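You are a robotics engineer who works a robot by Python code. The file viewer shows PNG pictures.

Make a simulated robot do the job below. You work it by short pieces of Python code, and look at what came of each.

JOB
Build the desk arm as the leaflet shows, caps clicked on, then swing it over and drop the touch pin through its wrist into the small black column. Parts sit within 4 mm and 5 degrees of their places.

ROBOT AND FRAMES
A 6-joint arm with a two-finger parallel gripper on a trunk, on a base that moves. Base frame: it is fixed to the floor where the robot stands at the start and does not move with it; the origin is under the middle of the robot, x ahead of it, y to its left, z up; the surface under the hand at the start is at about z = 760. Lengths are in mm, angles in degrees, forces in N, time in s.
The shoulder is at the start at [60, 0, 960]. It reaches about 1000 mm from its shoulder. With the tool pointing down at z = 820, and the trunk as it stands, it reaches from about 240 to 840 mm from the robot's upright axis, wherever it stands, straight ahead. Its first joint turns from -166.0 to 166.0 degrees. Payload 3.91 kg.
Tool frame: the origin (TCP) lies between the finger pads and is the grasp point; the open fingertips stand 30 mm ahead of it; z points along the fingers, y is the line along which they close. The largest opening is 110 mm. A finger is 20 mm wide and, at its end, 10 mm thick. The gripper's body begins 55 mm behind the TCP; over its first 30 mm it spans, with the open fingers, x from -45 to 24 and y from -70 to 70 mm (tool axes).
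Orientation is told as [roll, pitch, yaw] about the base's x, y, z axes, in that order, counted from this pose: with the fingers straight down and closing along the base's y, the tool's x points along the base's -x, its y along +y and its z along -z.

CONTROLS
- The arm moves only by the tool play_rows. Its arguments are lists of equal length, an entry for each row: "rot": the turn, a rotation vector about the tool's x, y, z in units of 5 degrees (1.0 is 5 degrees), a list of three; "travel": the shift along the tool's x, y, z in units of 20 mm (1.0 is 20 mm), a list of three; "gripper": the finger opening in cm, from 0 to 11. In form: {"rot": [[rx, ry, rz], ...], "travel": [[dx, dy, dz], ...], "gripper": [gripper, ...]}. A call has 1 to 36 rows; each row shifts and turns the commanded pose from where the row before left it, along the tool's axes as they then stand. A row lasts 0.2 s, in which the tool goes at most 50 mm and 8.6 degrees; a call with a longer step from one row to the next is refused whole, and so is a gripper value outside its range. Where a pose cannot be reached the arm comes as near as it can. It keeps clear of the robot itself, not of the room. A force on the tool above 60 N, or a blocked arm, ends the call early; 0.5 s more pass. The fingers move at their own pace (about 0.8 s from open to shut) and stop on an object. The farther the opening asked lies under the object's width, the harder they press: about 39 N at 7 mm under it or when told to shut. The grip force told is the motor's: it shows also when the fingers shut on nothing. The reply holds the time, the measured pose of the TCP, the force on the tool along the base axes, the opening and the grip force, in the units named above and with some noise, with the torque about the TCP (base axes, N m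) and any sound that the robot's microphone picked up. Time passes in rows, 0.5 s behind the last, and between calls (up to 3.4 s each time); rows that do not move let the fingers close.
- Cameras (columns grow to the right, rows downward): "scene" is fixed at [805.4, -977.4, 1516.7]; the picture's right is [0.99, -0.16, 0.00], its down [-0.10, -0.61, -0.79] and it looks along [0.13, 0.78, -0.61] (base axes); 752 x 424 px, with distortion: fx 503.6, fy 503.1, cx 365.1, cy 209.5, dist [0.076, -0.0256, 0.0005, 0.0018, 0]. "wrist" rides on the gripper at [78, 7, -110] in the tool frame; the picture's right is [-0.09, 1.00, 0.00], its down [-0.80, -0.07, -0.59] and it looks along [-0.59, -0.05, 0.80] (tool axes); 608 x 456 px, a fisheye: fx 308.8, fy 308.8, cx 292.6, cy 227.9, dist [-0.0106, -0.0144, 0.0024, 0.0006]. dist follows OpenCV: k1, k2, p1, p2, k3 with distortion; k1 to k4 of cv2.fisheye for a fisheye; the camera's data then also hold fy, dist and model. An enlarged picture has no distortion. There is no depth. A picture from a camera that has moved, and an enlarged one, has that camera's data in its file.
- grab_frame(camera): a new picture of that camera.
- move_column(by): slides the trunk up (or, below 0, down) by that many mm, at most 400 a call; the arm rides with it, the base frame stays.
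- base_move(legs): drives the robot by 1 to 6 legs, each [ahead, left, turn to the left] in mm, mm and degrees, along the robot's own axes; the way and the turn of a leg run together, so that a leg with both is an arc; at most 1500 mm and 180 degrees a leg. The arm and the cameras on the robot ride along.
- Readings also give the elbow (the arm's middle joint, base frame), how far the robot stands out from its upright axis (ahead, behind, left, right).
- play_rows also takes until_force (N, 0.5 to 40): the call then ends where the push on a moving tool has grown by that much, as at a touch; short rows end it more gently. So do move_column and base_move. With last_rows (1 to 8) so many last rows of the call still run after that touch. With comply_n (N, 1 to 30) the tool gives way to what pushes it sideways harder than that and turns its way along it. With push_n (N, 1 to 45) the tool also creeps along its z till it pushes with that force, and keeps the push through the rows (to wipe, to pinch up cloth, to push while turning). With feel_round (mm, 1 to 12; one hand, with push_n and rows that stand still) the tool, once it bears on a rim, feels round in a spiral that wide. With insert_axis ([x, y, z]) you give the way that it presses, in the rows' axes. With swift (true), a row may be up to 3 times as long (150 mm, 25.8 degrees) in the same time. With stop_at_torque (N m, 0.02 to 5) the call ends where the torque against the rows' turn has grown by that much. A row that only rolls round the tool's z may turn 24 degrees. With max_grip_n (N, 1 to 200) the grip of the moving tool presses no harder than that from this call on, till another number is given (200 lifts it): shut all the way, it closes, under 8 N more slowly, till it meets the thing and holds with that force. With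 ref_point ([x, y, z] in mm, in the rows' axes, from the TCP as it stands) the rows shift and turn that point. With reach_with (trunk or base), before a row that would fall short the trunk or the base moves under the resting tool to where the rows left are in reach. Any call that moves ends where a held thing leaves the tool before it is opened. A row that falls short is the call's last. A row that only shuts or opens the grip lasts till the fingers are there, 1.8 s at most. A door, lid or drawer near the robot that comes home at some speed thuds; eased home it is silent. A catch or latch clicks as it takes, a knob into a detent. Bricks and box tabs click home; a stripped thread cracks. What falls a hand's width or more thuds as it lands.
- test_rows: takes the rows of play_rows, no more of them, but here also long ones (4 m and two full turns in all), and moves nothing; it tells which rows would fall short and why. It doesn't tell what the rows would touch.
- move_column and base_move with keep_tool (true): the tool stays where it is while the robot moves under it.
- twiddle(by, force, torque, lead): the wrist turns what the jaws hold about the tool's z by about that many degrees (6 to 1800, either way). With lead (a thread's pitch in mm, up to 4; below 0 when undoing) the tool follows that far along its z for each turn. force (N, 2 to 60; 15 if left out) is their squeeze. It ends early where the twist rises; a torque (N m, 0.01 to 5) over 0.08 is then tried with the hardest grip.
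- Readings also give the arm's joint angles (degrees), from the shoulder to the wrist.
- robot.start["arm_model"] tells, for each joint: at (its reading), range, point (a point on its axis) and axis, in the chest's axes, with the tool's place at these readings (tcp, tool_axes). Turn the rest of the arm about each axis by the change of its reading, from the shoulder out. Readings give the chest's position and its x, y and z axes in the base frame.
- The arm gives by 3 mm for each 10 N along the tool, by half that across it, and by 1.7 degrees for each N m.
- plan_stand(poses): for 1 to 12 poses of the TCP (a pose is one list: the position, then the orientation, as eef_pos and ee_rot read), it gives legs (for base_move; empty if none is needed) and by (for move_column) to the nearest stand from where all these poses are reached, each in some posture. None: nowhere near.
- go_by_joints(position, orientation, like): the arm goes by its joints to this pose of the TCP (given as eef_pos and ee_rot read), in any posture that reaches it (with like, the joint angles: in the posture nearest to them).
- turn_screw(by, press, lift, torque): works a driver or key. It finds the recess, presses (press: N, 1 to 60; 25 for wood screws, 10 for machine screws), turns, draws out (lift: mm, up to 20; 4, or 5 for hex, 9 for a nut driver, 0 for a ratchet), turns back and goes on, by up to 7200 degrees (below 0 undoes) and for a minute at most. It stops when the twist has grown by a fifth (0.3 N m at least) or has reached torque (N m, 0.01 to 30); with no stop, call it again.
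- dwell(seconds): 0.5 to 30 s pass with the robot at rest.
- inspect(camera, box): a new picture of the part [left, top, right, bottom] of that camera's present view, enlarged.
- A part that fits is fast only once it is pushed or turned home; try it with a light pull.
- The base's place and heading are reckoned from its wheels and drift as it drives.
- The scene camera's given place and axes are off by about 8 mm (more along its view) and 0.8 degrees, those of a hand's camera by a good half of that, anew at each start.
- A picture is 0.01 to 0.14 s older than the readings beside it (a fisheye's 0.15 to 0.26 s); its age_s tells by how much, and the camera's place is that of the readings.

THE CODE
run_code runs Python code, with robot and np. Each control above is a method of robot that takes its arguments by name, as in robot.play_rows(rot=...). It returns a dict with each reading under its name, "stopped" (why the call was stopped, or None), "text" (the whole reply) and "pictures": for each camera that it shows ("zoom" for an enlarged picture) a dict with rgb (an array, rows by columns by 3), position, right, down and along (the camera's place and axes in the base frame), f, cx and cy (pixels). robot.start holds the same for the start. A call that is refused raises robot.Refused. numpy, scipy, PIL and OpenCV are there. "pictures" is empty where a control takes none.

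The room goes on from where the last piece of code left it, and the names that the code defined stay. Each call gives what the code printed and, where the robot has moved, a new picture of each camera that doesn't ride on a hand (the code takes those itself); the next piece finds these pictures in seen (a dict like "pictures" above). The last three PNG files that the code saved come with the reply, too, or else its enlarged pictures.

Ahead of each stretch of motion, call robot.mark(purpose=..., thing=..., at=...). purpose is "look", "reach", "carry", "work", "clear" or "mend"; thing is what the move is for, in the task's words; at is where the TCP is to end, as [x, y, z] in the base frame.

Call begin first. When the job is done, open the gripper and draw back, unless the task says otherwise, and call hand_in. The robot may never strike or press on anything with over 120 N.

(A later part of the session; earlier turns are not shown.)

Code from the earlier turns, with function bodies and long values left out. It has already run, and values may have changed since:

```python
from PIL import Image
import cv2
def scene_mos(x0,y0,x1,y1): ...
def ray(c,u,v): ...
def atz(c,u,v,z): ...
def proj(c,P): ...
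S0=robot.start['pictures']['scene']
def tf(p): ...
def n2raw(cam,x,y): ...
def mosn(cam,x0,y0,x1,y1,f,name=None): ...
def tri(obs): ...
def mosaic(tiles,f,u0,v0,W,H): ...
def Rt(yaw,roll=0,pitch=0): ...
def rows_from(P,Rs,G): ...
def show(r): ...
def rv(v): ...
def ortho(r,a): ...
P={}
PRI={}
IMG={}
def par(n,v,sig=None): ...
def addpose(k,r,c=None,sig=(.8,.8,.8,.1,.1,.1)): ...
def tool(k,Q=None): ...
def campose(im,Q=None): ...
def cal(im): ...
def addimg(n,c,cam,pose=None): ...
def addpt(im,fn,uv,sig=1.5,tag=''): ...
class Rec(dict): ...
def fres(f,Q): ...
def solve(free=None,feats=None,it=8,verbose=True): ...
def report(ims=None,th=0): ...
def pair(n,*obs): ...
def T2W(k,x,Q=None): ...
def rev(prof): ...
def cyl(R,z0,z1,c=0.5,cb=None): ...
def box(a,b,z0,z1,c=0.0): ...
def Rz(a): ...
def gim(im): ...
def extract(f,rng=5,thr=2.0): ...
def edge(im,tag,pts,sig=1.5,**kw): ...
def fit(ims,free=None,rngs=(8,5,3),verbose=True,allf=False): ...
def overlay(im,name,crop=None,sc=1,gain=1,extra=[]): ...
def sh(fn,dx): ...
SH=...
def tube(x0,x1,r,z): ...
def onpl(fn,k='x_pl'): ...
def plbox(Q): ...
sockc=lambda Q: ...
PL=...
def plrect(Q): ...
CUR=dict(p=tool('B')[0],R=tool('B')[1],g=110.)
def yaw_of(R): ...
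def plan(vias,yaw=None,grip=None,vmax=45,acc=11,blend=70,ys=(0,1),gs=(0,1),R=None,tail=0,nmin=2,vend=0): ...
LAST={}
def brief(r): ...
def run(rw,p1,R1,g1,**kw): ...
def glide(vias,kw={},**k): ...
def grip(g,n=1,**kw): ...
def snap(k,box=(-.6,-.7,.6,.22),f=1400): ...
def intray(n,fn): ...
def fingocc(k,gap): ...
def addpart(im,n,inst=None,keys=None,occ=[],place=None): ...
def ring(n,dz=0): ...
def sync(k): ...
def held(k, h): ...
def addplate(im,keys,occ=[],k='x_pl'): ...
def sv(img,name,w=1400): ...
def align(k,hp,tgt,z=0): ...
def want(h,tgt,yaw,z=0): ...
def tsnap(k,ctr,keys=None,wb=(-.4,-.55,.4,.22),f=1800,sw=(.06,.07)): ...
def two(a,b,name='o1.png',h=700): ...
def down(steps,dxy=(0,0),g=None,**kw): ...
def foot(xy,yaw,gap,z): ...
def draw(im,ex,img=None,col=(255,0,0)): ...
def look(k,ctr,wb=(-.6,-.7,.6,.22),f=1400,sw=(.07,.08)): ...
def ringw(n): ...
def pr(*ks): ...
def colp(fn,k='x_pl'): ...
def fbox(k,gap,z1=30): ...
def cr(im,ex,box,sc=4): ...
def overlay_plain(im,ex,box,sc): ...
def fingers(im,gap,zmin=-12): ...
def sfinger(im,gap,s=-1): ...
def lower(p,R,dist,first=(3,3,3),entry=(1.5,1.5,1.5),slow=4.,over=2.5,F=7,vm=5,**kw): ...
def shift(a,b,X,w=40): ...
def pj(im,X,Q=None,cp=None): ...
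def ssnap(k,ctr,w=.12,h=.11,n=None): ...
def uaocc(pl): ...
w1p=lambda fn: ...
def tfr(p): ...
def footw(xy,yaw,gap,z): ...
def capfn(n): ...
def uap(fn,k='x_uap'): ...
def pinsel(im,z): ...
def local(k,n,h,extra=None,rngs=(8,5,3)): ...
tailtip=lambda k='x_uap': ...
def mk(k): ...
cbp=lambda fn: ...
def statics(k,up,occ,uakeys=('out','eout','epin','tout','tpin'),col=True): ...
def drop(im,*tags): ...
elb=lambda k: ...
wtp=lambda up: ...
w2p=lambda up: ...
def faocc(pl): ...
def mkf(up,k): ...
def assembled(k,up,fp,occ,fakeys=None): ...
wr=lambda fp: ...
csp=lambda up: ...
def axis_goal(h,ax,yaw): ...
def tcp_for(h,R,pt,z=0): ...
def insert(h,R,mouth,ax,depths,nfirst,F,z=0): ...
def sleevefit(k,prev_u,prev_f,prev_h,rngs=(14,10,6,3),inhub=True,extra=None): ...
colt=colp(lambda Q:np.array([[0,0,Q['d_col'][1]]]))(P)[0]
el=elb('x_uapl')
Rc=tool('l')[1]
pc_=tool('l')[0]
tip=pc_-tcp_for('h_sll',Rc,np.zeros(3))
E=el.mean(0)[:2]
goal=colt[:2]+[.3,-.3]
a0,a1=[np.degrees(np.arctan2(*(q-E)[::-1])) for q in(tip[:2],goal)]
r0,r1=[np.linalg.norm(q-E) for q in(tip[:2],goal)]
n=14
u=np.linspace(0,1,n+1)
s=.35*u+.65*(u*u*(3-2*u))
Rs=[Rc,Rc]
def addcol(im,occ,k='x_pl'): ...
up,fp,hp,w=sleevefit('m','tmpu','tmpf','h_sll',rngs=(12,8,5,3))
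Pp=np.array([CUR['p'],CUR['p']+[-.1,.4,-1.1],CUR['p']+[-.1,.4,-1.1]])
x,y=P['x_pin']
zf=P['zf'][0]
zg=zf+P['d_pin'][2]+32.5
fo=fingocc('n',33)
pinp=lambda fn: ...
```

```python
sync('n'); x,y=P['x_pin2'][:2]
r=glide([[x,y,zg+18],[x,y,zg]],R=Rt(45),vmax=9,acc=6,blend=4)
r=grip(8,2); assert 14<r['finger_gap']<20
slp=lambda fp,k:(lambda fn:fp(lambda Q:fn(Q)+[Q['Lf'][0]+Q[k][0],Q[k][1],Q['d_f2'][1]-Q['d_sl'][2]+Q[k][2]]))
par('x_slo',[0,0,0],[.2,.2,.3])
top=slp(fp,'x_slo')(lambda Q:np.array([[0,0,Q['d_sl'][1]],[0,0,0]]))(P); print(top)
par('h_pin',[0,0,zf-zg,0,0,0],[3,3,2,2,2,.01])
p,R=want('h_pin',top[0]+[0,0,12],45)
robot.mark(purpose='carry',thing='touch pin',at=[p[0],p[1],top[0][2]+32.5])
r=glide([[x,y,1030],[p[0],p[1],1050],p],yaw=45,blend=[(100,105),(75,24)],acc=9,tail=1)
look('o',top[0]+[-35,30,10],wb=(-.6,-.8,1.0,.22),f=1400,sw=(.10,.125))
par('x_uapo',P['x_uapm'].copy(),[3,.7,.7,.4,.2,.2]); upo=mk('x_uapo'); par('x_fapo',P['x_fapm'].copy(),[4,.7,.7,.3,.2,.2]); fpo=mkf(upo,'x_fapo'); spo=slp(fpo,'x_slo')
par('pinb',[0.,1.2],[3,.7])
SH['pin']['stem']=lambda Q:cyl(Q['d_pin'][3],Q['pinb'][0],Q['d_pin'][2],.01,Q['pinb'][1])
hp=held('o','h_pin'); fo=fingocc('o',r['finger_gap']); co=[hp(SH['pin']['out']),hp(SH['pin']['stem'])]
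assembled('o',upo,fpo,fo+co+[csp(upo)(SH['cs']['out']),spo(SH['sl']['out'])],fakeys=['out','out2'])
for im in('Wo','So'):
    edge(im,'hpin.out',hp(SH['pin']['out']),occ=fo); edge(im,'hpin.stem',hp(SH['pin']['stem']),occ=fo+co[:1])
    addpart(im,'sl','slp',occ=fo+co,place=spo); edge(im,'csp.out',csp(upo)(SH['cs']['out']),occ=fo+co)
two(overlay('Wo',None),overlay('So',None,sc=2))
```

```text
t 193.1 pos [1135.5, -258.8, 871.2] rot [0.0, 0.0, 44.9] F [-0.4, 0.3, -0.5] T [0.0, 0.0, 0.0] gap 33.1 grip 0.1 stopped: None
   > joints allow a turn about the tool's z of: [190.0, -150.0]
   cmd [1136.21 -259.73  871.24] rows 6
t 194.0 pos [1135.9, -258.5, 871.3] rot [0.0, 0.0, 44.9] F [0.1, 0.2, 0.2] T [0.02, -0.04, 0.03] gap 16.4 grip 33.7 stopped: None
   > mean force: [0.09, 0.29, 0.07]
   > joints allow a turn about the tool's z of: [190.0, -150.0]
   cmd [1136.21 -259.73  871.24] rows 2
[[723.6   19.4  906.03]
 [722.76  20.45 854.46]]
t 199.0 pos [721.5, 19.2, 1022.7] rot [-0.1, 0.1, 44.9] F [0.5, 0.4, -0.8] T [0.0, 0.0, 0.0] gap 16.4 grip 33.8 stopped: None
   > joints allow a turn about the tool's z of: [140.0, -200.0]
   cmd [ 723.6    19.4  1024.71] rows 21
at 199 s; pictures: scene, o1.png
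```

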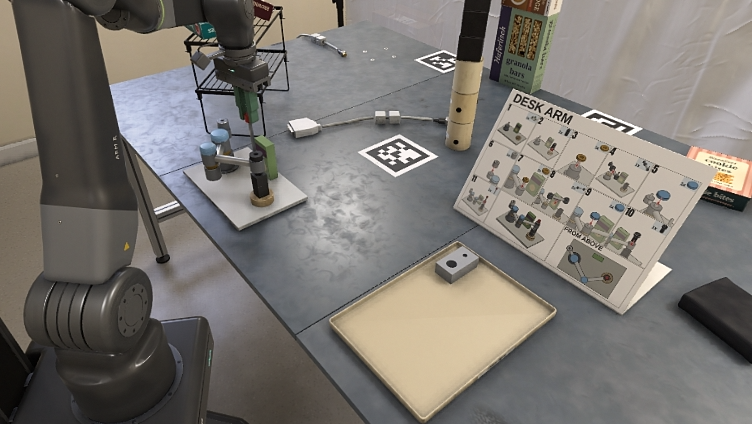

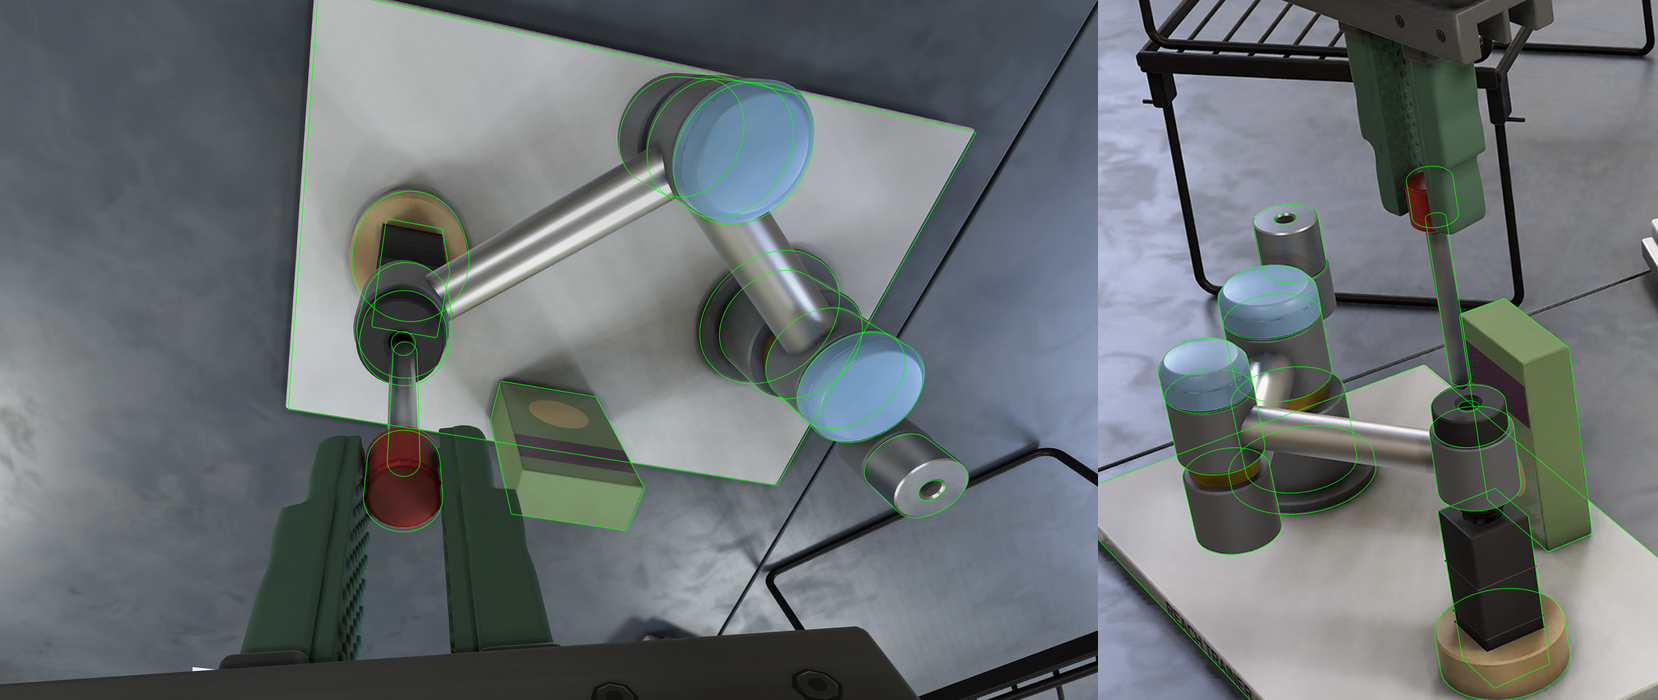

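```python
P['d_pin'][0]=8.9
edge('So','hpin.out',hp(SH['pin']['out']),occ=[fo[0]],ang=[(70,200)])
fit(['Wo','So'],free=['To','h_pin','x_uapo','x_fapo','x_slo','OSo','pinb','d_pin'],rngs=(10,6,4,3)); report(['Wo','So'],th=.9)
top=spo(lambda Q:np.array([[0,0,Q['d_sl'][1]],[0,0,0]]))(P); print(top,'lean',np.degrees((top[0]-top[1])[:2]/51.6),'column',colt); align('o',hp,top[0],z=P['pinb'][0])
two(overlay('Wo',None,crop=(640,480,1040,1100),gain=1.6),overlay('So',None,sc=4,crop=(310,160,500,600),gain=1.6),h=900)
```

```text
To [-0.02  1.28 -1.62  0.09 -0.08 -0.03] +- [0.12 0.15 0.09 0.04 0.03 0.02]
h_pin [  -0.77   -0.93 -106.36   -0.7    -0.39   -0.  ] +- [0.16 0.06 1.68 0.07 0.22 0.01]
x_uapo [-35.31  -0.14   0.77   0.16  -0.15  -0.13] +- [0.03 0.06 0.04 0.11 0.08 0.05]
x_fapo [74.23 -0.11  1.05 -0.02 -0.22 -0.18] +- [0.05 0.22 0.12 0.16 0.06 0.07]
x_slo [0.02 0.14 0.14] +- [0.08 0.12 0.18]
OSo [0.07 0.19] +- [0.12 0.13]
pinb [0.71 1.3 ] +- [1.76 0.68]
d_pin [ 8.8  92.1  74.69  3.97] +- [0.18 1.79 1.75 0.03]
Wo pl.rect 64 mean -0.17 rms 1.48
Wo pl.flange 42 mean -0.09 rms 1.14
Wo pl.sock 53 mean 0.62 rms 0.96
So pl.plate 22 mean 0.43 rms 0.98
So pl.flange 23 mean -0.62 rms 1.66
So pl.sock 49 mean -0.01 rms 1.07
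Wo csp.out 90 mean -0.79 rms 0.99
So slp.out 42 mean -0.54 rms 1.44
So csp.out 58 mean 0.28 rms 1.01
So hpin.out 13 mean -0.65 rms 1.67
[[723.75  19.46 905.98]
 [722.77  20.42 854.4 ]] lean [ 1.09 -1.06] column [722.66  21.59 851.43]
tcp [ 722.16   20.55 1021.43] yaw 44.86 tool tilt [-0.13 -0.07] 
part [722.48  19.48 915.78] lean deg [-0.89  0.15] heading 44.87 
target [723.75  19.46 905.98] delta [ 1.26 -0.01 -9.8 ]
at 199 s; pictures: o1.png
```

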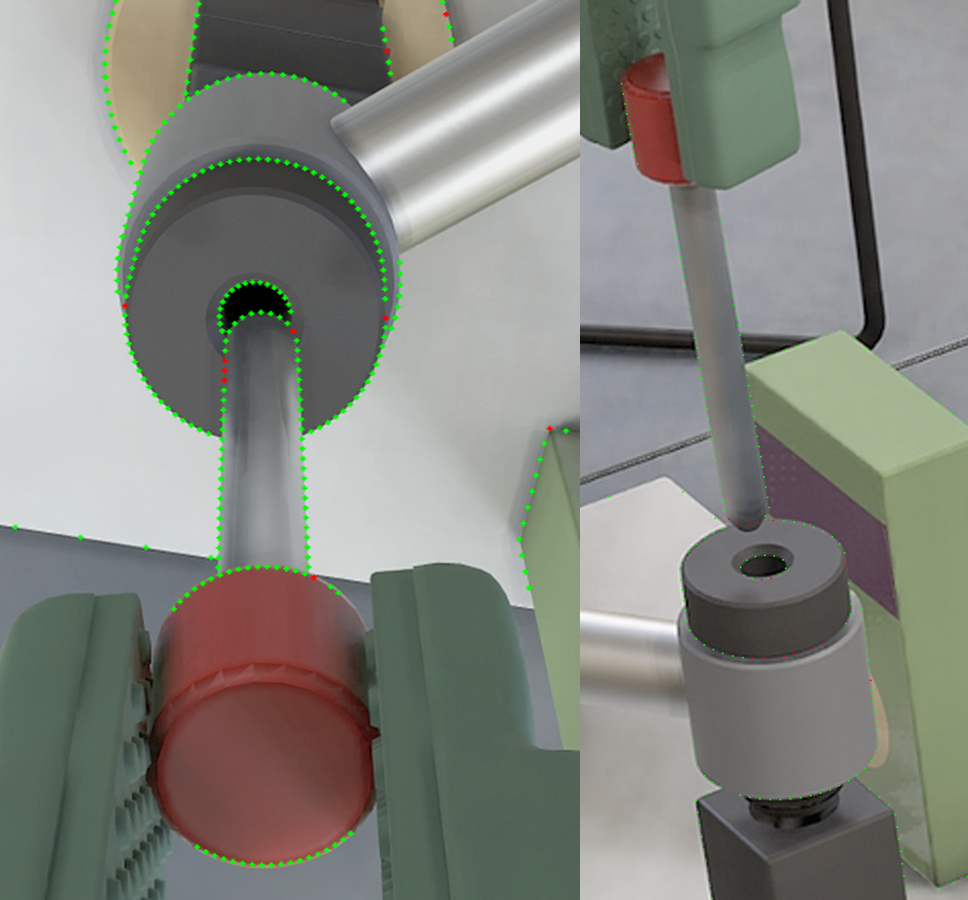

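```python
sync('o'); ax=(top[0]-top[1])/np.linalg.norm(top[0]-top[1]); R=axis_goal('h_pin',ax,45); zb=P['pinb'][0]
r=insert('h_pin',R,top[0],ax,[-8,-6,-4,-2.3,-2.3],4,4,z=zb)
def pinlook(k,rngs=(8,5,3)):
    look(k,top[0]+[-35,30,10],wb=(-.6,-.8,1.0,.22),f=1400,sw=(.10,.125))
    par('x_uap'+k,P['x_uapo'].copy(),[3,.7,.7,.4,.2,.2]); u_=mk('x_uap'+k); par('x_fap'+k,P['x_fapo'].copy(),[4,.7,.7,.3,.2,.2]); f_=mkf(u_,'x_fap'+k); s_=slp(f_,'x_slo')
    hp=held(k,'h_pin'); fo=fingocc(k,LAST['r']['finger_gap']); co=[hp(SH['pin']['out']),hp(SH['pin']['stem'])]
    assembled(k,u_,f_,fo+co+[csp(u_)(SH['cs']['out']),s_(SH['sl']['out'])],fakeys=['out','out2'])
    for im in('W'+k,'S'+k):
        edge(im,'hpin.stem',hp(SH['pin']['stem']),occ=fo+co[:1],sel=lambda X,p:X[:,2]>top[0][2]+5)
        addpart(im,'sl','slp',occ=fo+co,place=s_); edge(im,'csp.out',csp(u_)(SH['cs']['out']),occ=fo+co)
    fit(['W'+k,'S'+k],free=['T'+k,'x_uap'+k,'x_fap'+k,'OS'+k],rngs=rngs); report(['W'+k,'S'+k],th=1.2)
    t_=s_(lambda Q:np.array([[0,0,Q['d_sl'][1]],[0,0,0]]))(P); print(t_,'lean',np.degrees((t_[0]-t_[1])[:2]/51.6)); align(k,hp,t_[0],z=zb); return t_
top=pinlook('p')
two(overlay('Wp',None,crop=(640,480,1040,1100),gain=1.6),overlay('Sp',None,sc=4,crop=(310,160,500,600),gain=1.6),h=900)
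```

```text
t 200.4 pos [728.0, 19.0, 1014.2] rot [1.9, 0.9, 44.9] F [0.1, 0.0, -0.7] T [0.01, -0.01, -0.01] gap 16.4 grip 33.7 stopped: None
   > joints allow a turn about the tool's z of: [140.0, -190.0]
   cmd [ 727.12   18.26 1013.88] rows 5
Tp [ 0.81 -0.43 -1.52 -0.12  0.05 -0.05] +- [0.09 0.15 0.09 0.04 0.03 0.02]
x_uapp [-35.31  -0.11   0.79   0.18  -0.14  -0.14] +- [0.02 0.06 0.04 0.11 0.08 0.05]
x_fapp [74.23 -0.14  1.08 -0.03 -0.23 -0.16] +- [0.04 0.13 0.09 0.14 0.06 0.07]
OSp [0.07 0.16] +- [0.11 0.13]
Wp pl.rect 61 mean -0.01 rms 1.53
Sp pl.flange 23 mean -0.61 rms 1.62
Wp slp.hole 15 mean 0.42 rms 1.31
Sp slp.out 40 mean -0.50 rms 1.45
[[723.75  19.5  905.94]
 [722.76  20.45 854.37]] lean [ 1.09 -1.06]
tcp [ 728.19   18.49 1012.42] yaw 44.86 tool tilt [ 1.98 -0.8 ] 
part [724.63  18.76 906.82] lean deg [ 1.21 -0.58] heading 44.85 
target [723.75  19.5  905.94] delta [-0.89  0.73 -0.88]
at 200 s; pictures: scene, o1.png
```

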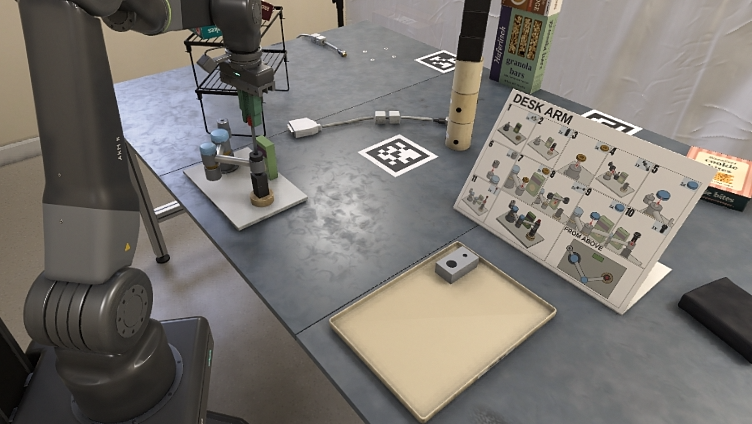

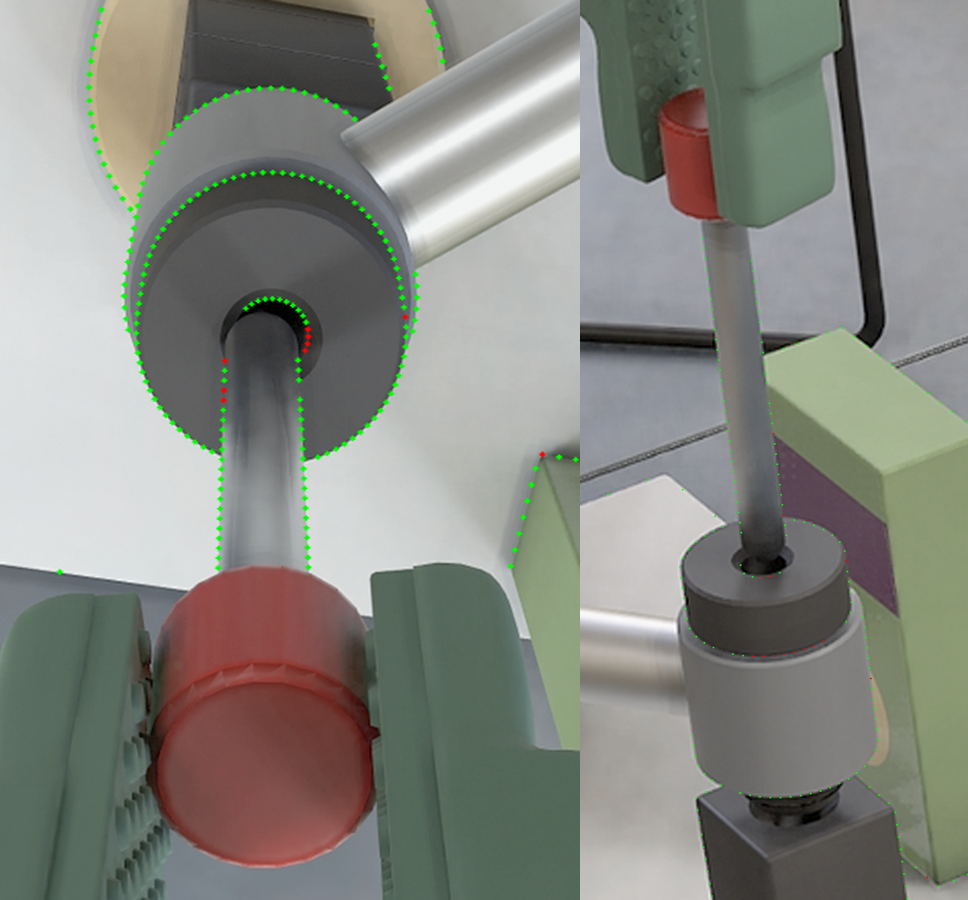

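```python
sync('p'); R=CUR['R']; ax=np.array([.02,-.014,1]); ax/=np.linalg.norm(ax)
dep=np.array([-.7,-.2,1.2,3,5.2,8,12,16.5,21.3,26.2,31,35.8,40.6,45.4,50,54,57,59.5,62,64.5,67,69.5,71.5,73,74.2,75.4])
tip0=CUR['p']-tcp_for('h_pin',R,np.zeros(3),zb)
Pp=[CUR['p']]
for i,d in enumerate(dep):
    t_=top[0]-ax*d+np.array([.3,.95,0])*np.clip((d-22)/28,0,1)
    if i==0: t_[:2]=.8*t_[:2]+.2*tip0[:2]
    Pp.append(tcp_for('h_pin',R,t_,zb))
Pp=np.array(Pp); print(Pp[-1], top[0]-ax*70+[.3,.95,0])
r=run(rows_from(Pp,[R]*len(Pp),[8]*len(dep)),Pp[-1],R,8,until_force=4)
if r['stopped']: zz=r['eef_pos'][2]; CUR['p']=np.array([np.interp(-zz,-Pp[:,2],Pp[:,j]) for j in range(3)])
snap('q',(-.6,-.8,1.0,.22),1400); ssnap('q',top[0]+[-35,30,-10],.10,.11)
two(IMG['Wq']['rgb'],IMG['Sq']['rgb'],h=700)
```

```text
[726.09  21.23 936.17] [722.65  21.43 835.96]
t 206.1 pos [723.9, 20.8, 937.3] rot [1.9, 0.8, 44.9] F [1.4, -0.2, 1.1] T [0.0, -0.03, -0.01] gap 16.4 grip 34.0 stopped: None
   > joints allow a turn about the tool's z of: [140.0, -190.0]
   cmd [726.09  21.23 936.17] rows 26
at 206 s; pictures: scene, o1.png
```

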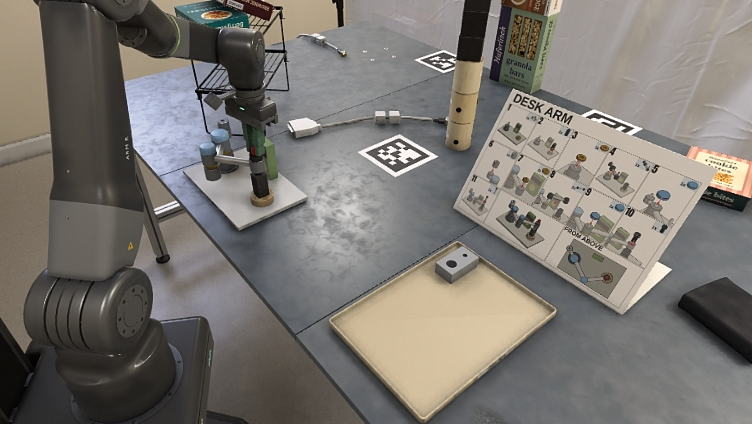

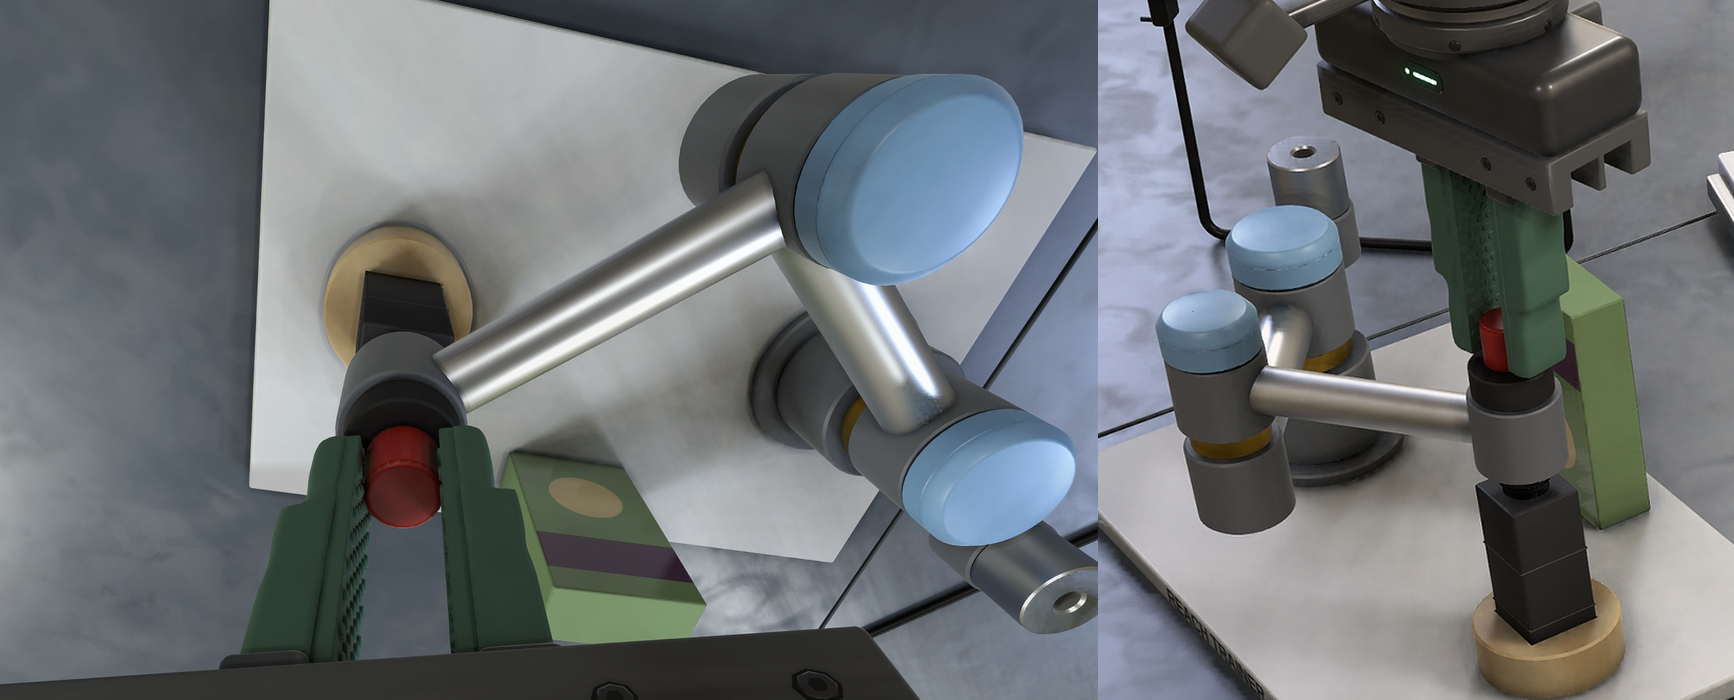

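```python
robot.mark(purpose='clear',thing='touch pin',at=[770,-40,1060])
grip(42)
r=glide([CUR['p']+[2,-1.5,95],[770,-40,1060]],R=Rt(45),grip=80,gs=(.45,1),blend=[(40,40)],vmax=30,acc=9,tail=1)
look('r',[680,110,860],wb=(-.4,-.9,1.1,.22),f=1300,sw=(.115,.115))
k='r'
par('x_uapr',P['x_uapo'].copy(),[3,.7,.7,1,.3,.3]); u_=mk('x_uapr'); par('x_fapr',P['x_fapo'].copy(),[4,.7,.7,1,.3,.3]); f_=mkf(u_,'x_fapr')
par('x_slo',[0,0,0],[.3,.3,2]); s_=slp(f_,'x_slo'); par('x_pinr',[0,0,0],[.4,.4,3]); par('cbz',[.7],[2]); par('csz',[.6],[2])
p_=lambda fn:s_(lambda Q:fn(Q)+[Q['x_pinr'][0],Q['x_pinr'][1],Q['d_sl'][1]-Q['d_pin'][2]+Q['x_pinr'][2]])
fo=fingocc('r',80); co=[p_(SH['pin']['out'])]
assembled('r',u_,f_,fo+co+[csp(u_)(SH['cs']['out']),s_(SH['sl']['out'])],fakeys=['out','out2'])
for im in('Wr','Sr'):
    edge(im,'pinr.out',p_(SH['pin']['out']),occ=fo); addpart(im,'sl','slp',keys=['out'],occ=fo+co,place=s_); edge(im,'csp.out',csp(u_)(SH['cs']['out']),occ=fo+co)
fit(['Wr','Sr'],free=['Tr','x_uapr','x_fapr','OSr','x_slo','x_pinr','cbz','csz'],rngs=(10,6,4,3))
print('pin tip',p_(lambda Q:np.array([[0,0,Q['pinb'][0]]]))(P)[0],'column top',colt)
sv(cv2.resize(IMG['Sr']['rgb'],None,fx=1.6,fy=1.6,interpolation=cv2.INTER_CUBIC),'o1.png'); sv(overlay('Wr',None),'o2.png')
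```

```text
t 207.5 pos [723.9, 20.1, 938.1] rot [2.0, 0.6, 45.3] F [0.0, 1.4, 0.8] T [-0.04, -0.02, -0.03] gap 42.6 grip 0.1 stopped: None
   > mean force: [0.35, -0.09, 0.48]
   > joints allow a turn about the tool's z of: [140.0, -190.0]
   cmd [726.09  21.23 936.17] rows 1
t 210.0 pos [770.4, -40.4, 1063.0] rot [0.1, -0.3, 45.3] F [-1.0, 0.3, 0.1] T [-0.01, 0.0, 0.0] gap 79.5 grip 0.0 stopped: None
   > joints allow a turn about the tool's z of: [150.0, -190.0]
   cmd [ 770.  -40. 1060.] rows 11
Tr [ 0.21  1.34 -0.47  0.13  0.01  0.1 ] +- [0.16 0.2  0.18 0.04 0.03 0.02]
x_uapr [-35.68  -0.45   0.78   0.17  -0.08  -0.18] +- [0.03 0.08 0.06 0.15 0.12 0.07]
x_fapr [75.11 -0.28  1.04 -0.07 -0.31 -0.05] +- [0.06 0.31 0.14 0.25 0.09 0.1 ]
OSr [-0.09  0.1 ] +- [0.11 0.15]
x_slo [-0.17  0.03 -0.13] +- [0.09 0.19 0.33]
x_pinr [ 0.01 -0.17  1.48] +- [0.09 0.18 0.35]
cbz [0.52] +- [0.1]
csz [0.6] +- [0.23]
pin tip [721.58  21.64 832.65] column top [722.66  21.59 851.43]
at 210 s; pictures: scene, o1.png, o2.png
```

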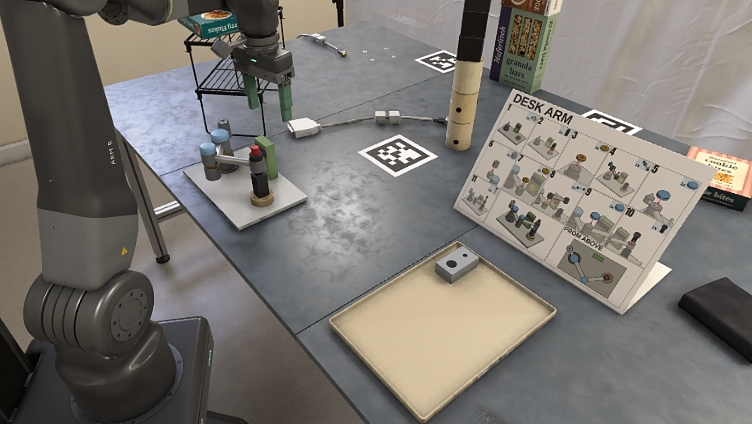

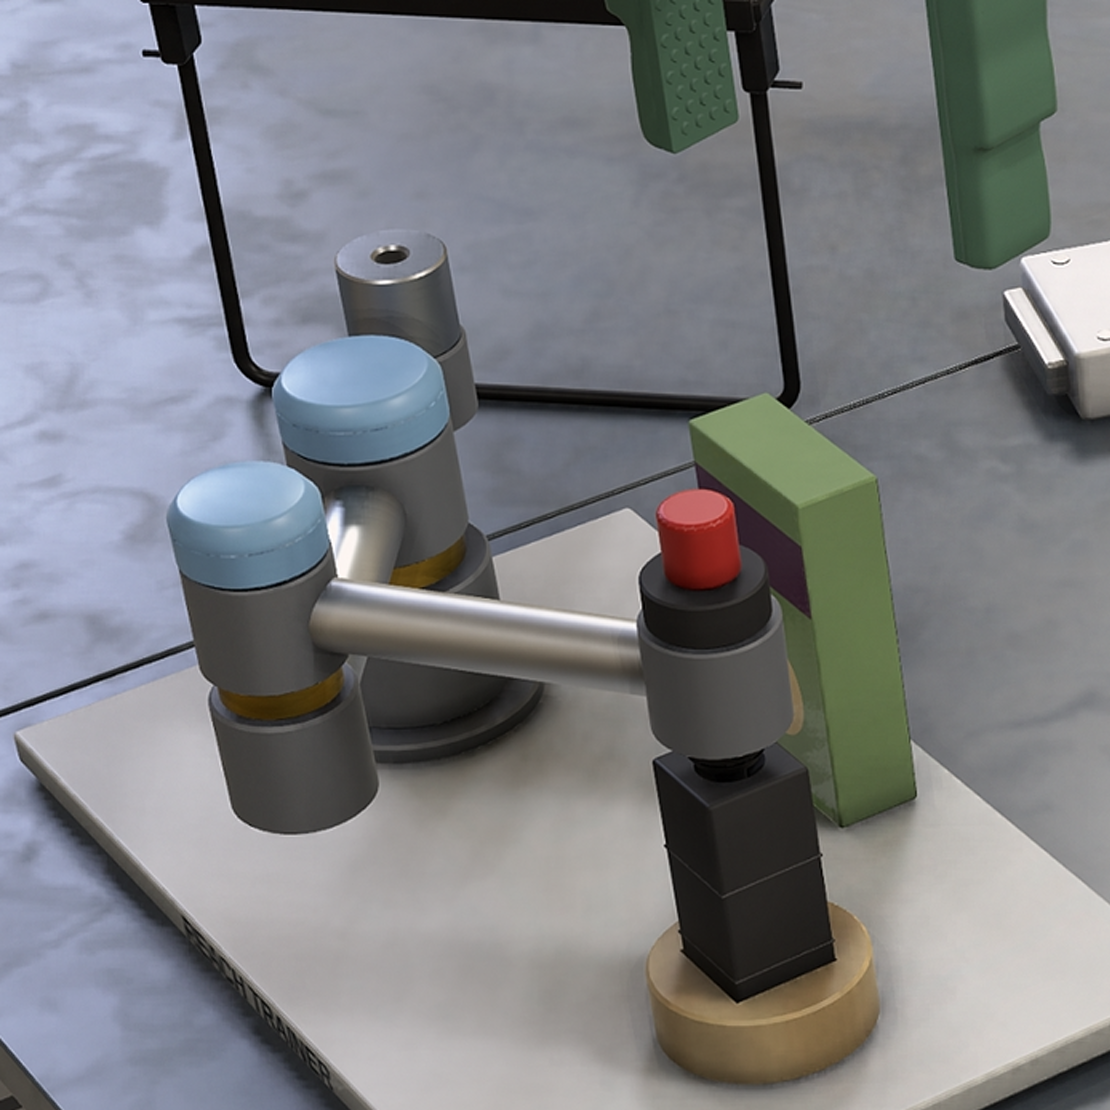

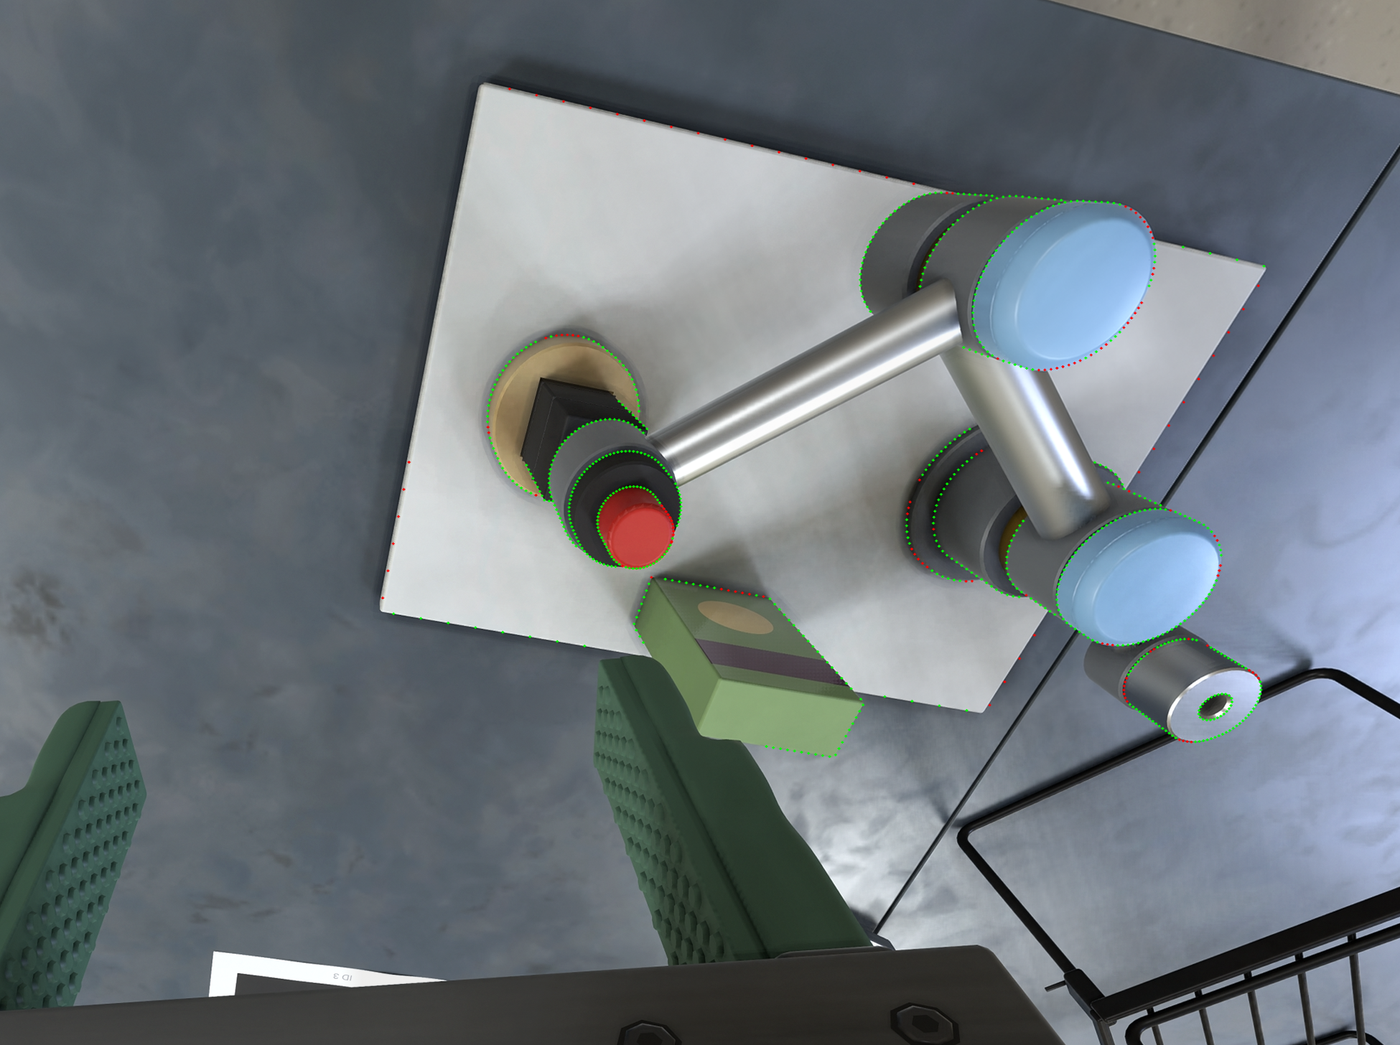

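```python
now=robot.grab_frame(camera='scene')['pictures']['scene']['rgb'].mean(2); a=S0['rgb'].mean(2); now=now*np.median(a[:,450:])/np.median(now[:,450:])
Image.fromarray(np.clip(np.dstack([a,now,now]),0,255).astype(np.uint8)).resize((1504,848),Image.LANCZOS).save('o1.png')
```

```text
at 210 s; pictures: o1.png
```

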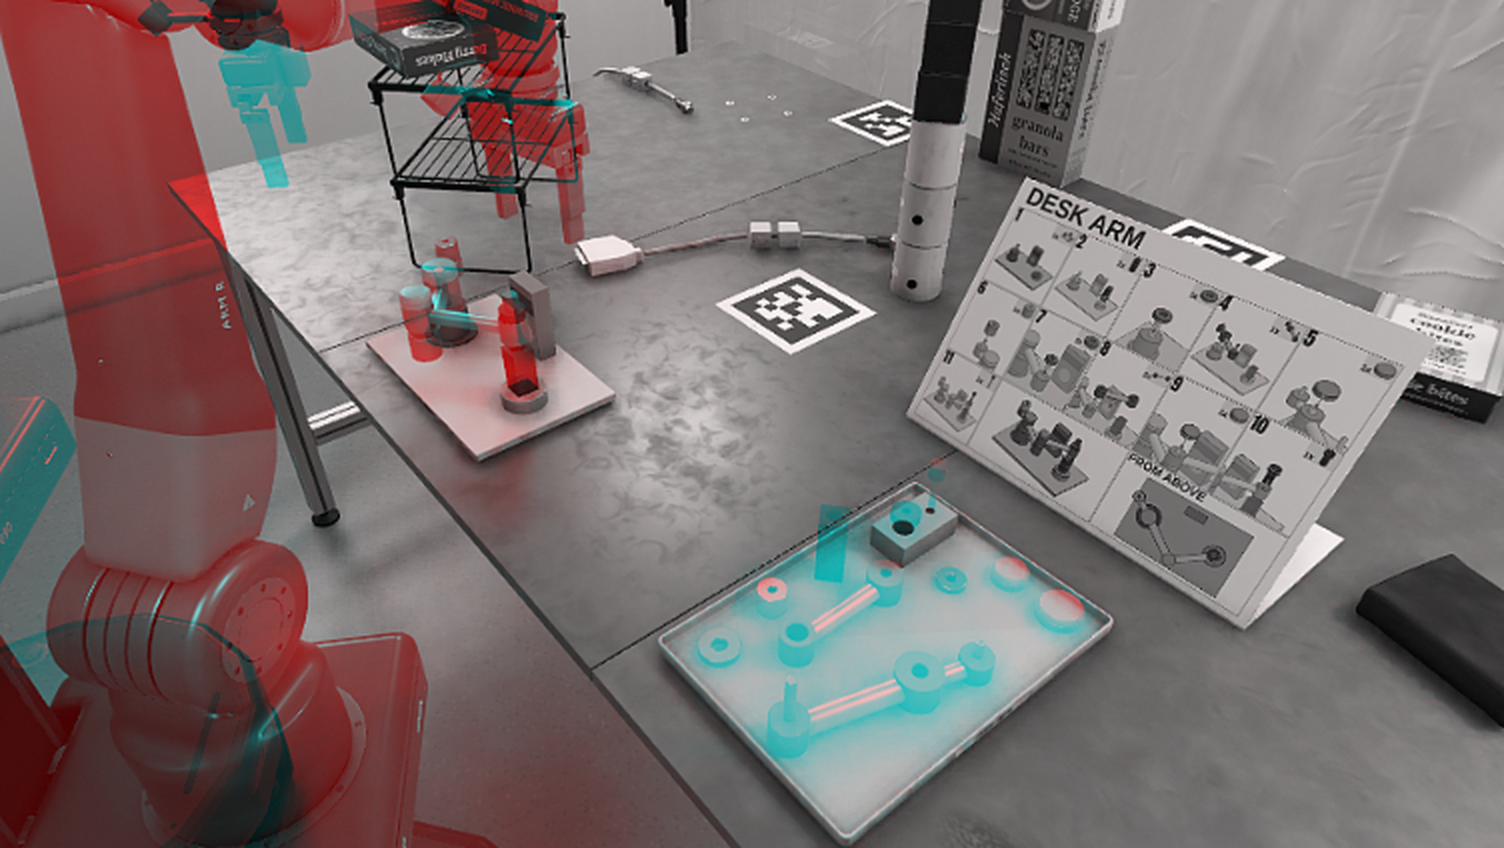

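Request:
hand_in()

```text
Handed in.
```

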